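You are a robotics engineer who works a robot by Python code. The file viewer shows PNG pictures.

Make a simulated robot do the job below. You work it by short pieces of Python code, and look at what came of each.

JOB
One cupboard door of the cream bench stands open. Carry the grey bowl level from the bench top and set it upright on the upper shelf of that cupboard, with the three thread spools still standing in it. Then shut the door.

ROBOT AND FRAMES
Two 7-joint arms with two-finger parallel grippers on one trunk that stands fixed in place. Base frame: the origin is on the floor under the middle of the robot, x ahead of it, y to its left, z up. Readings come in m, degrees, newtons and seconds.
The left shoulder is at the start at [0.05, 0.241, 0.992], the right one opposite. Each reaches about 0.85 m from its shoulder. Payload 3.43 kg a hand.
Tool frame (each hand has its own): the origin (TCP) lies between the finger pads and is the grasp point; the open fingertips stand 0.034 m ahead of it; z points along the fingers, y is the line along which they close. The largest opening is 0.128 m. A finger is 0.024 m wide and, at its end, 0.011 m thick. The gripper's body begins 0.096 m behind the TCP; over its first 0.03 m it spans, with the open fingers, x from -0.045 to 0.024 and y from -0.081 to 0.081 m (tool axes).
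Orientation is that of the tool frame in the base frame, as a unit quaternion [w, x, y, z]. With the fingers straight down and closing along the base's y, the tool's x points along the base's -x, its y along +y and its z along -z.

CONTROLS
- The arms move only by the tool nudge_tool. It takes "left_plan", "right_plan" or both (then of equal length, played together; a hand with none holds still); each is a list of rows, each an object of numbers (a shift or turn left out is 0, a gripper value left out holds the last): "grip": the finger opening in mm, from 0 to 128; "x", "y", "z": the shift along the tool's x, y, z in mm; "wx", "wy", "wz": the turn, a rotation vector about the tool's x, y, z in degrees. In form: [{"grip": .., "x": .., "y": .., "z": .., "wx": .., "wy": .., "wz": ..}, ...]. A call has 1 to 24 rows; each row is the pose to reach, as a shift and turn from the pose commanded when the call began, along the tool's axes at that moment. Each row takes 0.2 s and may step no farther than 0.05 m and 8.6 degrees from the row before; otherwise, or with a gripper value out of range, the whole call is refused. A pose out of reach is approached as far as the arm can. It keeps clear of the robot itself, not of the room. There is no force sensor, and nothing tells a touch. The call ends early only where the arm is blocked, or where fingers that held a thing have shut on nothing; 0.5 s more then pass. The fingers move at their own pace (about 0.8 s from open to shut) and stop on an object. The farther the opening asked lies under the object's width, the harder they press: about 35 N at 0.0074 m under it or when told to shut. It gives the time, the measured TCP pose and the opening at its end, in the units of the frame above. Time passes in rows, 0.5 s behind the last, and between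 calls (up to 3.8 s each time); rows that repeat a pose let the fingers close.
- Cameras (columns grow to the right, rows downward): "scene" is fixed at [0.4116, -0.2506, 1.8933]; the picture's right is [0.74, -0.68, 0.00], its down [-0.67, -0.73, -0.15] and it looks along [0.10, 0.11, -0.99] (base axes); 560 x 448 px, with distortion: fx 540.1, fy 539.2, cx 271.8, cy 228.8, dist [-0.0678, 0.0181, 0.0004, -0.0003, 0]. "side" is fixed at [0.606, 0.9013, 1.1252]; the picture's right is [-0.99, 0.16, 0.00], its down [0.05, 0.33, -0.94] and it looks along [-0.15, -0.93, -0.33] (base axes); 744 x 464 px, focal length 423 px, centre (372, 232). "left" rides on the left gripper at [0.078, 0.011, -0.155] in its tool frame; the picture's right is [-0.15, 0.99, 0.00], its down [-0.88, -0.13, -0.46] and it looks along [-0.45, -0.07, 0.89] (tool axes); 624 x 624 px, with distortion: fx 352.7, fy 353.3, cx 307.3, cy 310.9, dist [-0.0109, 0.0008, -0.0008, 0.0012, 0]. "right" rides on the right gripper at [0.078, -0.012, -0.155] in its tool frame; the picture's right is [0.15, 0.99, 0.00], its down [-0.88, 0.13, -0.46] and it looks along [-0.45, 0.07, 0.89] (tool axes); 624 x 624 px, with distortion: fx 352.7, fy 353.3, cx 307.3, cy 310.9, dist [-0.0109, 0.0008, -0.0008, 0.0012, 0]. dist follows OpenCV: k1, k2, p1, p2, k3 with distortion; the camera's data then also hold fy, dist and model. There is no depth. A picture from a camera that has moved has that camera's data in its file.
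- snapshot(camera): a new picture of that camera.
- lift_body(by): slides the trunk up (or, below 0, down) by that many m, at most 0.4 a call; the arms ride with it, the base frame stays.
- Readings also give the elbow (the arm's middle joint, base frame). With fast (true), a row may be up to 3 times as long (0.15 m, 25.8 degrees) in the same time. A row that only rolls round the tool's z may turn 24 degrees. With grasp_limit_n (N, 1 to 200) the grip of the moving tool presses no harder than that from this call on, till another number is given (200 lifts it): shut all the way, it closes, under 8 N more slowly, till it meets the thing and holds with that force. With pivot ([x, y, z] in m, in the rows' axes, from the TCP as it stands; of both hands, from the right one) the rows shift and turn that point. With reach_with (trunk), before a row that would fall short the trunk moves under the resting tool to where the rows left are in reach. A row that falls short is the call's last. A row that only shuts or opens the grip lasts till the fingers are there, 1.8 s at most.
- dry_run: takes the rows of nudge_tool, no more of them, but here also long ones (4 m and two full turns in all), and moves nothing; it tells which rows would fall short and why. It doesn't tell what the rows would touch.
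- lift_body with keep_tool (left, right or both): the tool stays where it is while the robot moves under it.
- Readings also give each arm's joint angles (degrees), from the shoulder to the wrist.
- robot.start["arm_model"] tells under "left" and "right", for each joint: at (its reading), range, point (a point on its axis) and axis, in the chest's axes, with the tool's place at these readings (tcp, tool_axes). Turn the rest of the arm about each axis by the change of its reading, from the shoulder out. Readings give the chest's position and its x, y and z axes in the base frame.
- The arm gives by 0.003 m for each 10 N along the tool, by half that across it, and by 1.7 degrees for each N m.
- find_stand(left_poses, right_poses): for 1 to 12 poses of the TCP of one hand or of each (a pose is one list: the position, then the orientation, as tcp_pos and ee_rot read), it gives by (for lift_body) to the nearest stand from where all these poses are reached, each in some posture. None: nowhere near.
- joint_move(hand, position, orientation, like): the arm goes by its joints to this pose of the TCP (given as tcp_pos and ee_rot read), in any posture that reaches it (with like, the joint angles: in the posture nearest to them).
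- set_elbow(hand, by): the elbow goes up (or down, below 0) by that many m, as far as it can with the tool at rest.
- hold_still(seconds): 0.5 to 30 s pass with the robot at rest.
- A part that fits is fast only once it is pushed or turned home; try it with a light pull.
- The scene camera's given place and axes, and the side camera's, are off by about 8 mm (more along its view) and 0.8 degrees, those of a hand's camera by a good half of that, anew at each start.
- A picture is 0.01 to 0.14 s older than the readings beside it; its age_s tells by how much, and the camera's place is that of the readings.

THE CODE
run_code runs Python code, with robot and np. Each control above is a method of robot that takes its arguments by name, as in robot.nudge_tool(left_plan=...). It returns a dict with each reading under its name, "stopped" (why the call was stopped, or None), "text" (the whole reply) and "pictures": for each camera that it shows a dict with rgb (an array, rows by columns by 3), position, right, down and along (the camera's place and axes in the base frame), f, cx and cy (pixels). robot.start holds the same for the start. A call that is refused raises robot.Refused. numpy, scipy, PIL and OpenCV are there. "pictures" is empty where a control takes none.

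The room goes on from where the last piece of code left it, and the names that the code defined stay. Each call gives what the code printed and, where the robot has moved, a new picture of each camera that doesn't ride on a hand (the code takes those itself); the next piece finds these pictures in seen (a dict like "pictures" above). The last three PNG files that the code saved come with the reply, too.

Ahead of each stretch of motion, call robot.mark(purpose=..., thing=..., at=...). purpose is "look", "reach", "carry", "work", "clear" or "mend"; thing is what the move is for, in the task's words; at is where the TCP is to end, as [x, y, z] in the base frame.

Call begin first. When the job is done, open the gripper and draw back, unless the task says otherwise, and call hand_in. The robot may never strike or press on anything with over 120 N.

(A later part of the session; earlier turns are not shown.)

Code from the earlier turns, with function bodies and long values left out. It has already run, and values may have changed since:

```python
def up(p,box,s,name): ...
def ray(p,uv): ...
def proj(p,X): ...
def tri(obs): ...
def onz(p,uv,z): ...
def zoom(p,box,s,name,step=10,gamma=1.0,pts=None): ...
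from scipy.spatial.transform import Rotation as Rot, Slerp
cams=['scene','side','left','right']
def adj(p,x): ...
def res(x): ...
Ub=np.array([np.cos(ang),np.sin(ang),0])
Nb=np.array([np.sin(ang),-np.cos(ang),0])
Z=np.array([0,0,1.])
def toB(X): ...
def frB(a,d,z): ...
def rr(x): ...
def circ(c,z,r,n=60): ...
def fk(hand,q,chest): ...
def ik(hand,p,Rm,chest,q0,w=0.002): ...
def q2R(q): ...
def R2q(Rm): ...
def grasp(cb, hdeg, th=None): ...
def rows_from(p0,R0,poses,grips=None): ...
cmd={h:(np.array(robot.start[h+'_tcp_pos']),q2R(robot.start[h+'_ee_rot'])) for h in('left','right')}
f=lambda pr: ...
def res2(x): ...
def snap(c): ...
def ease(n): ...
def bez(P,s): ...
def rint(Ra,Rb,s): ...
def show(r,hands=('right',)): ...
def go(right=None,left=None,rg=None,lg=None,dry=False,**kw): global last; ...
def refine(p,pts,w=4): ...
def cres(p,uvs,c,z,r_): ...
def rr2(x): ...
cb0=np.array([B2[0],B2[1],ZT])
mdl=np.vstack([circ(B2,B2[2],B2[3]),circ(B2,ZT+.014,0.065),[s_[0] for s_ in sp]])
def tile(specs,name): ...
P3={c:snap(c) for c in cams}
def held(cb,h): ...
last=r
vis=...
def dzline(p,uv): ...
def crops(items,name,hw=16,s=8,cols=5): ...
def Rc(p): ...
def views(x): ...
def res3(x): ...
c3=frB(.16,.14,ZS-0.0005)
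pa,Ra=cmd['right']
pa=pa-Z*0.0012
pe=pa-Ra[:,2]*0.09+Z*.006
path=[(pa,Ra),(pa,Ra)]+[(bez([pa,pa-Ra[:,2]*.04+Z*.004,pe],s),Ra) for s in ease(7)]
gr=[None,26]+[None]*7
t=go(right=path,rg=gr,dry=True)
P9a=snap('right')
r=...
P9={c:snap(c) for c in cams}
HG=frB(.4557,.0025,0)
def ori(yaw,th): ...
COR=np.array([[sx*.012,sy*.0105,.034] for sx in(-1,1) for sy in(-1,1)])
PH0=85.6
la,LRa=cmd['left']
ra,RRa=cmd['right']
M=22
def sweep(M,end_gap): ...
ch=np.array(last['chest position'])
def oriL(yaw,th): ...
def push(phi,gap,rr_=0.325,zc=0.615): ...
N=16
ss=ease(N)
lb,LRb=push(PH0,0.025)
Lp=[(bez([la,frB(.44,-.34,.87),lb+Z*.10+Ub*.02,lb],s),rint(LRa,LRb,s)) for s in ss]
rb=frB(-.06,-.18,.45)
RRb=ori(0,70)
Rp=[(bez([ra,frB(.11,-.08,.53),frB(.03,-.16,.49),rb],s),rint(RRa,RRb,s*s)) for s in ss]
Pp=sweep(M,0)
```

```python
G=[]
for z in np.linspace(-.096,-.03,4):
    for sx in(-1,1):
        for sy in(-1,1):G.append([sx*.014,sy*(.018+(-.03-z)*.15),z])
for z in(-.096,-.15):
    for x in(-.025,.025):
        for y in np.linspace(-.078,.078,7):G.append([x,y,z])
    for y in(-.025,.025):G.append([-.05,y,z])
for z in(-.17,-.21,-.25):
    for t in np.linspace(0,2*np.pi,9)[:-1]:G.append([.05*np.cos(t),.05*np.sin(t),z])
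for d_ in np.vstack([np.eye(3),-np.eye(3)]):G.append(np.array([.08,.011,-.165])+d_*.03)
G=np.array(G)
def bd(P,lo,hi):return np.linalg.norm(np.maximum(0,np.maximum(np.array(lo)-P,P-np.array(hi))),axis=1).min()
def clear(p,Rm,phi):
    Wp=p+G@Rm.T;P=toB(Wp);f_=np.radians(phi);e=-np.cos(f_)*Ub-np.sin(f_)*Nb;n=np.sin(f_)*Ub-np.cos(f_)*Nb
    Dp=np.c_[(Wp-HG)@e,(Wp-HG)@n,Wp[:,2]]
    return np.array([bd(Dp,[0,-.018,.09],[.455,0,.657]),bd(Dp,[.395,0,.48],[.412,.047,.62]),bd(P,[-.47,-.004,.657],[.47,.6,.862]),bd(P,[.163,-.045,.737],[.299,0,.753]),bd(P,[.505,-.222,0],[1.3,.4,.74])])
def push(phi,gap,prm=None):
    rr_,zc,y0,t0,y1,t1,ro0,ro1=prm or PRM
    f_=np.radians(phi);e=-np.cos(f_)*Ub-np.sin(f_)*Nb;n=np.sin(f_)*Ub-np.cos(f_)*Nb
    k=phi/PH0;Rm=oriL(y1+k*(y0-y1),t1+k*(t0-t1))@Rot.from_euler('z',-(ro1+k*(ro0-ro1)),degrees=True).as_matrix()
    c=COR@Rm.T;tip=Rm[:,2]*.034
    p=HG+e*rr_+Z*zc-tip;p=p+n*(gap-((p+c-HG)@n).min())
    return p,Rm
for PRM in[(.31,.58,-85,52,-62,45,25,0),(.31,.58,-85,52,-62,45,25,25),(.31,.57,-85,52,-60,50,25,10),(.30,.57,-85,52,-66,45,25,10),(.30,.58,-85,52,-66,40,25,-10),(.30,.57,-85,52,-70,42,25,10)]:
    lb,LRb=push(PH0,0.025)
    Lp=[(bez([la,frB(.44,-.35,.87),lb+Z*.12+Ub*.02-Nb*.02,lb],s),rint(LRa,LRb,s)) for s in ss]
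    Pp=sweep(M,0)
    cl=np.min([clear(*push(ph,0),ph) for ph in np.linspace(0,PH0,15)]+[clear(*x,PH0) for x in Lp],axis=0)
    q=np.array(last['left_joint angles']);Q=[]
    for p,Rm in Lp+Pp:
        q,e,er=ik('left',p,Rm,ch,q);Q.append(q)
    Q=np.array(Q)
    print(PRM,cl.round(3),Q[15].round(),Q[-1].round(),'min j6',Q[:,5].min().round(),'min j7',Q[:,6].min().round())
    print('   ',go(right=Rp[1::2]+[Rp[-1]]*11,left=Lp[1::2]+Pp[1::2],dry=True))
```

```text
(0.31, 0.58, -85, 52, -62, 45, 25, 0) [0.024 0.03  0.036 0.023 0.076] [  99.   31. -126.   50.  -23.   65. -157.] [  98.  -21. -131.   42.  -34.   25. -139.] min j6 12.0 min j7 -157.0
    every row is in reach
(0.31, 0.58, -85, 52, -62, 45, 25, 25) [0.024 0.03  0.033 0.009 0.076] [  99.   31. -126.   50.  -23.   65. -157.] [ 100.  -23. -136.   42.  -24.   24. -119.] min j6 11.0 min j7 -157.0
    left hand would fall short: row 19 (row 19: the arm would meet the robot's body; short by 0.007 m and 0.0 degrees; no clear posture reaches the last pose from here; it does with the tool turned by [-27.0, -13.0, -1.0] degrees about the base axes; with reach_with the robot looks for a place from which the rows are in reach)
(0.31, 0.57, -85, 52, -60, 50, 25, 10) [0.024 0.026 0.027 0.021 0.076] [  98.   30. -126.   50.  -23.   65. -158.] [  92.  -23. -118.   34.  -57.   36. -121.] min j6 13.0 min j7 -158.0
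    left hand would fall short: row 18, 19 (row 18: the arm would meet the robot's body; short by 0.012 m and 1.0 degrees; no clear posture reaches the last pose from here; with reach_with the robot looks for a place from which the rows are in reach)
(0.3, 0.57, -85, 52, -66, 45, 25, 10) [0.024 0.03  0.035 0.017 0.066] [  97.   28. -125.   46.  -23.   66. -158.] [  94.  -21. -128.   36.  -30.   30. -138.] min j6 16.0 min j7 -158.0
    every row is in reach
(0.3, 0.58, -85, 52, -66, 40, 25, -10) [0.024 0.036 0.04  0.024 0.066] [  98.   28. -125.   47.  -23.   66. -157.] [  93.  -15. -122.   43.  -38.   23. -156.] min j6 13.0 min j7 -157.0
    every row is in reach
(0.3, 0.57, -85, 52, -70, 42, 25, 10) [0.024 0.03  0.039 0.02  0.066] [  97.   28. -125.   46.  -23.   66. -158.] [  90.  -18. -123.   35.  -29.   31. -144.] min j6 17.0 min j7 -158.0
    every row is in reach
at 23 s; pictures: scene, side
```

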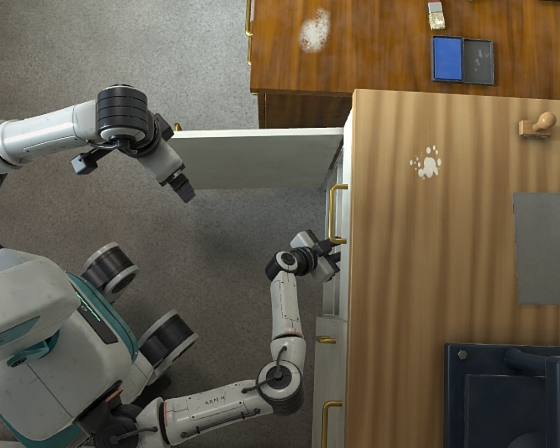

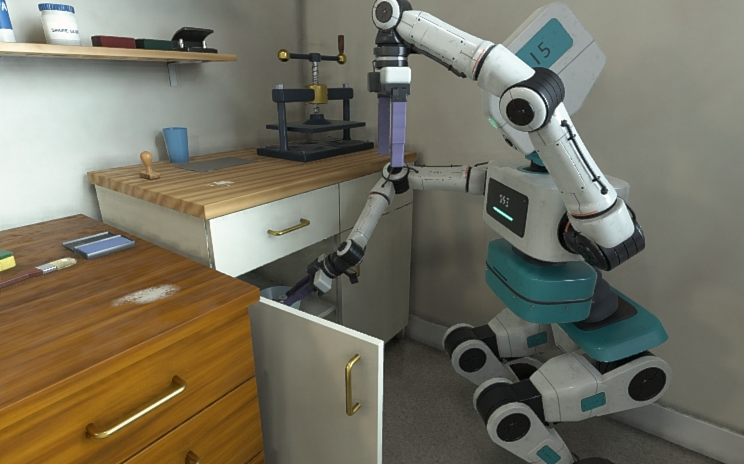

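```python
PRM=(.30,.58,-85,52,-66,40,25,-8)
lb,LRb=push(PH0,0.025)
N=18;ss=ease(N)
Lp=[(bez([la,frB(.45,-.35,.87),lb+Z*.13+Ub*.03-Nb*.02,lb],s),rint(LRa,LRb,s)) for s in ss]
Rp=[(bez([ra,frB(.11,-.08,.53),frB(.03,-.16,.49),rb],s),rint(RRa,RRb,s*s)) for s in ss]
print(np.array([toB(p+Rm[:,2]*.034) for p,Rm in Lp[9:]]).round(3))
lg=[max(0,128*(1-(i+1)/7)) for i in range(N)]
rgp=[26+102*np.clip((i-5)/10,0,1) for i in range(N)]
t=go(right=Rp,left=Lp,lg=lg,rg=rgp,dry=True);print(t)
if t.startswith('every'):
    robot.mark(purpose='reach',thing='cupboard door',at=[float(v) for v in lb])
    r=go(right=Rp,left=Lp,lg=lg,rg=rgp)
    P10={c:snap(c) for c in cams}
    tile([(P10['right'],(0,0,624,480),1,40,.8),(P10['left'],(0,0,624,480),1,40,.8)],'a.png')
```

```text
[[ 0.461 -0.328  0.738]
 [ 0.472 -0.323  0.705]
 [ 0.477 -0.318  0.675]
 [ 0.479 -0.313  0.648]
 [ 0.478 -0.308  0.624]
 [ 0.476 -0.305  0.605]
 [ 0.473 -0.302  0.591]
 [ 0.471 -0.3    0.583]
 [ 0.471 -0.3    0.58 ]]
every row is in reach
t 26.9 stopped None chest [0.0021, -0.0, 0.8426]
right [ 0.3398 -0.2969  0.4486] B [-0.0599 -0.1781  0.4486] err mm [ 1.4 -1.3 -1.4] deg [ 0.02 -0.15 -0.11] w 0.128 [78.1, 74.8, -120.6, 134.0, -146.4, 57.8, -100.6] elB [-0.367 -0.147  0.811]
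left [0.6302 0.1862 0.6074] B [ 0.487  -0.3144  0.6074] err mm [2.9 1.1 0.6] deg [ 0.23 -0.08 -0.19] w 0.0 [95.4, 29.7, -116.9, 46.6, -30.5, 67.9, -154.5] elB [ 0.41  -0.664  0.86 ]
at 27 s; pictures: scene, side, a.png
```

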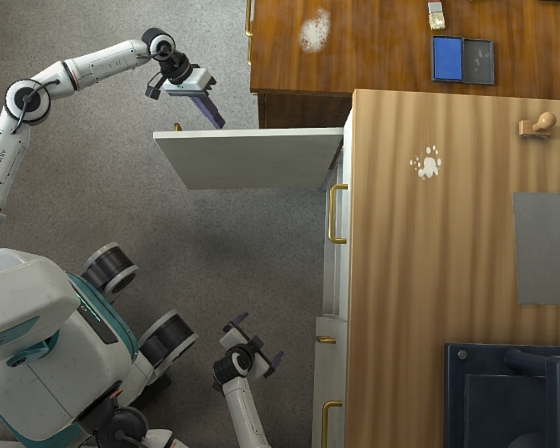

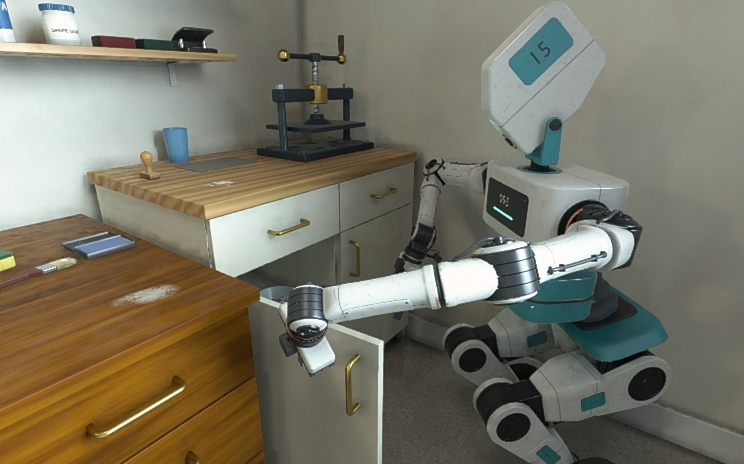

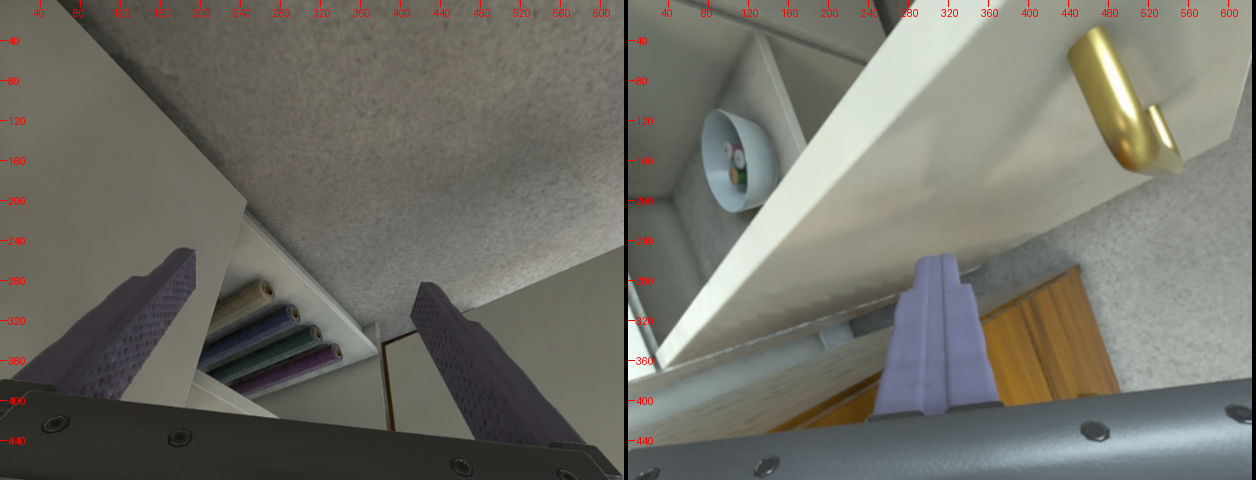

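```python
zoom(P10['left'],(50,90,190,230),6,'c.png',20,.7)
Pp=sweep(24,0.0)
t=go(left=Pp,dry=True);print(t)
if t.startswith('every'):
    robot.mark(purpose='work',thing='cupboard door',at=[float(v) for v in Pp[-1][0]])
    r=go(left=Pp)
    P11={c:snap(c) for c in cams}
    tile([(P11['right'],(0,0,624,480),1,40,.8),(P11['left'],(0,0,624,480),1,40,.8)],'a.png')
    tile([(P11['scene'],(270,100,380,380),4,20,.8),(P11['side'],(200,170,430,450),4,20,.8)],'b.png')
    print(toB(np.array(r['left_tcp_pos'])+COR@q2R(r['left_ee_rot']).T).round(4))
```

```text
every row is in reach
t 32.0 stopped None chest [0.0021, -0.0, 0.8422]
left [ 0.6029 -0.2381  0.6029] B [ 0.1677 -0.0336  0.6029] err mm [1.2 2.6 1. ] deg [-0.02 -0.01  0.15] w 0.0 [90.4, -13.5, -114.8, 44.4, -51.9, 25.0, -146.8] elB [ 0.262 -0.49   0.836]
[[ 0.1593  0.0015  0.5928]
 [ 0.1737 -0.0052  0.5791]
 [ 0.1431 -0.0134  0.583 ]
 [ 0.1576 -0.0201  0.5694]]
at 32 s; pictures: scene, side, c.png, a.png, b.png
```

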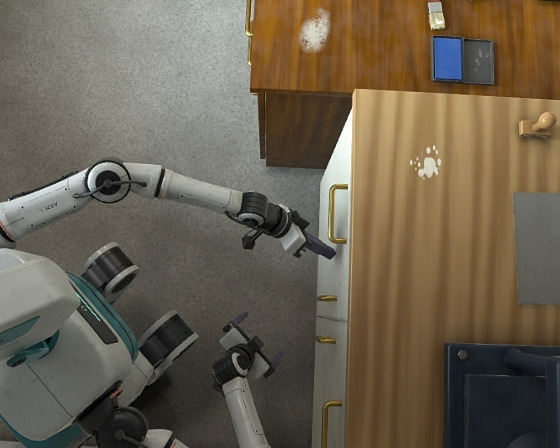

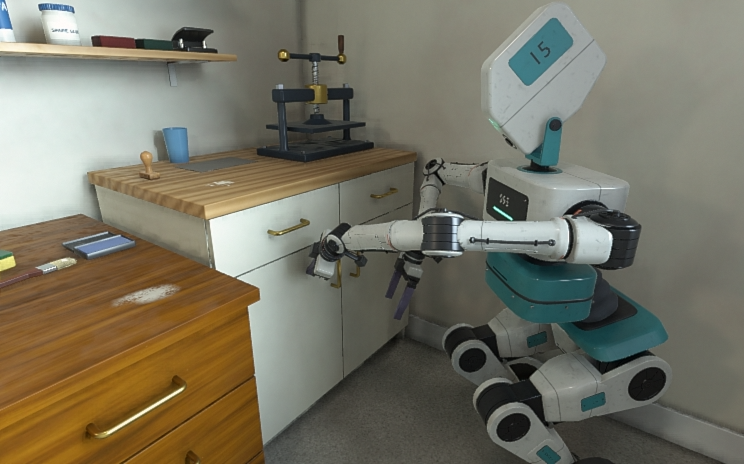

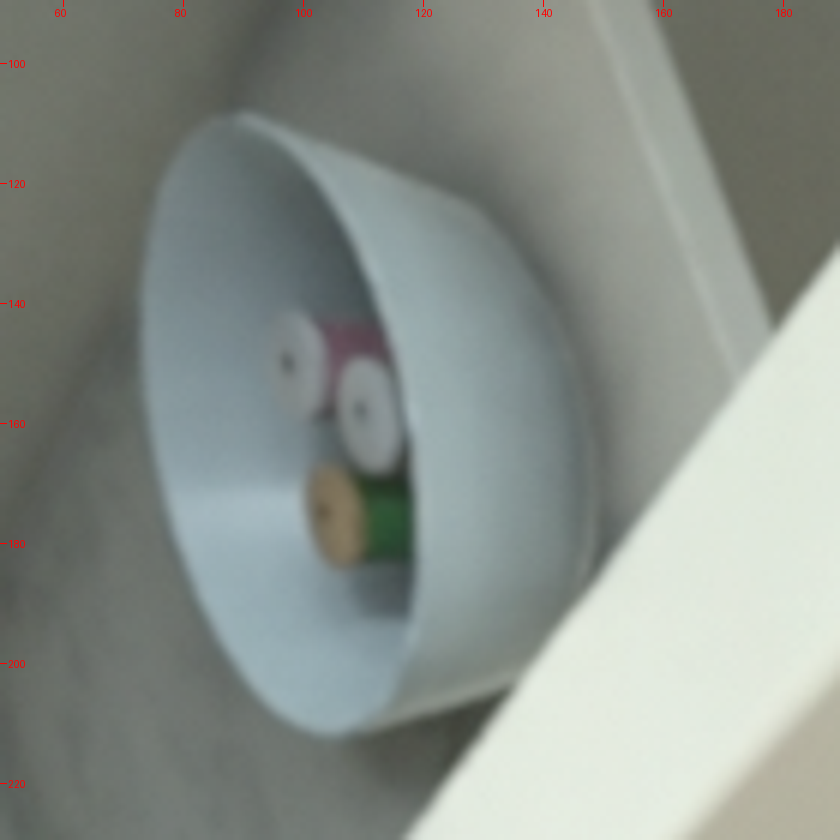

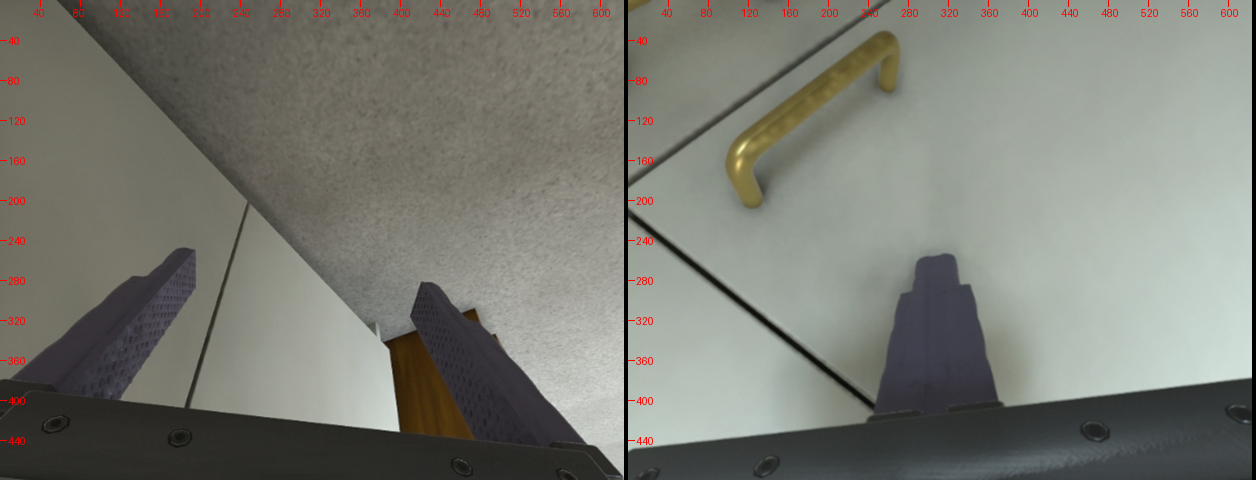

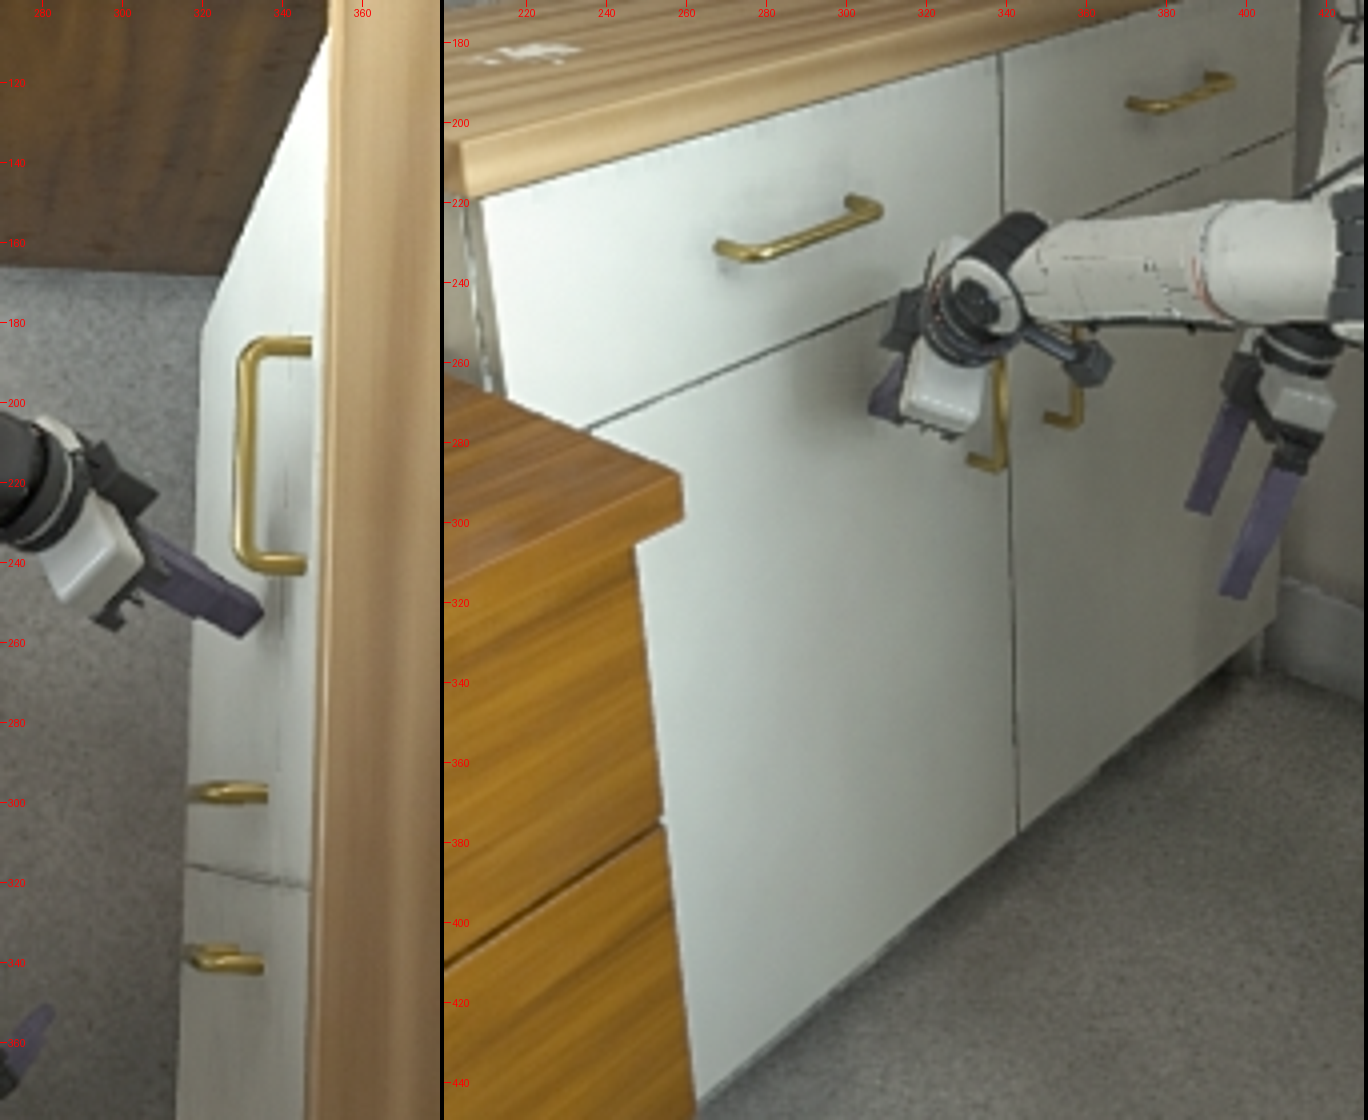

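```python
pa,Ra=cmd['left'];pe=pa-Nb*.12+Ub*.04+Z*.03
N=9;ss=ease(N)
path=[(bez([pa,pa-Nb*.06,pe],s),Ra) for s in ss]
lg=[128*np.clip((i-3)/5,0,1) for i in range(N)]
t=go(left=path,lg=lg,dry=True);print(t)
if t.startswith('every'):
    robot.mark(purpose='clear',thing='cupboard door',at=[float(v) for v in pe])
    r=go(left=path,lg=lg)
    P12={c:snap(c) for c in cams}
    tile([(P12['right'],(190,140,310,270),5,20,.8),(P12['left'],(0,0,624,480),1,40,.8)],'a.png')
    for uv in[(200,151),(240,193),(256,210),(300,256),(360,319)]:
        e_=refine(P12['right'],[np.array(uv)-[3,3],uv,np.array(uv)+[3,3]],3)[1];print(toB(onz(P12['right'],e_,.0903)).round(4))
```

```text
every row is in reach
t 34.3 stopped None chest [0.0021, -0.0, 0.8421]
left [ 0.5465 -0.1277  0.631 ] B [ 0.2059 -0.1516  0.631 ] err mm [ 1.3 -0.1 -0.9] deg [ 0.11 -0.06  0.07] w 0.1277 [110.8, 6.4, -129.9, 86.5, -52.8, 7.1, -132.8] elB [ 0.336 -0.568  0.941]
[-0.0933 -0.0008  0.0903]
[-0.0163 -0.0008  0.0903]
[ 0.0187 -0.001   0.0903]
[ 0.129  -0.001   0.0903]
[ 0.3286 -0.0013  0.0903]
at 34 s; pictures: scene, side, a.png
```

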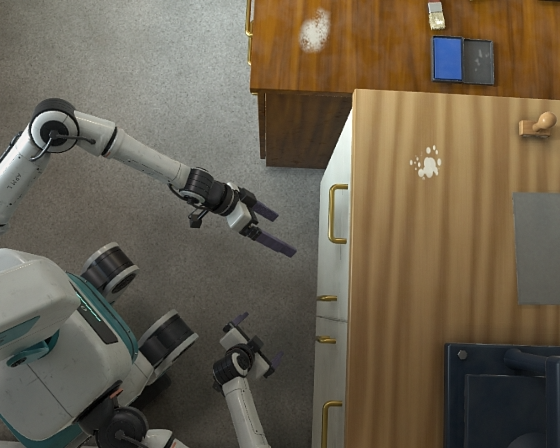

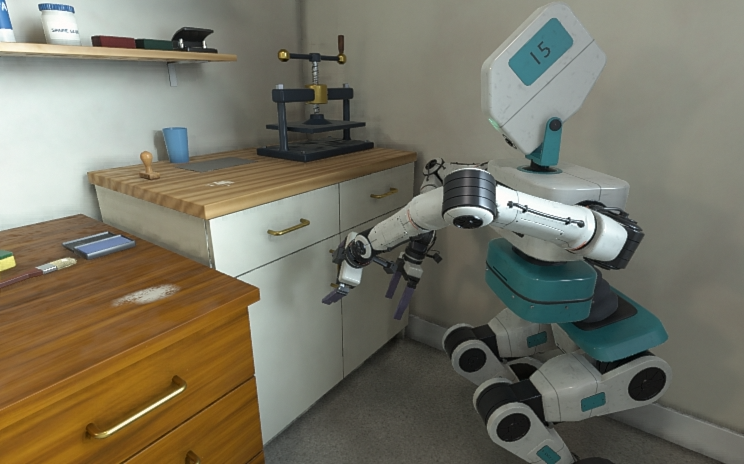

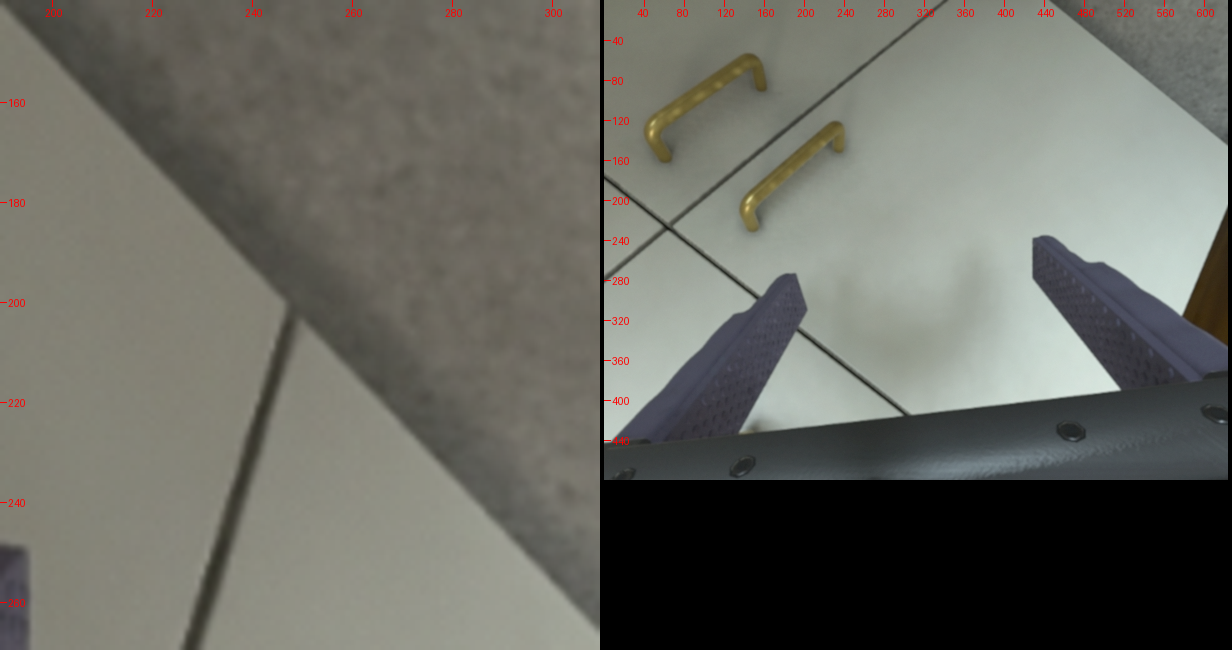

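Request:
hand_in()

```text
Handed in.
```

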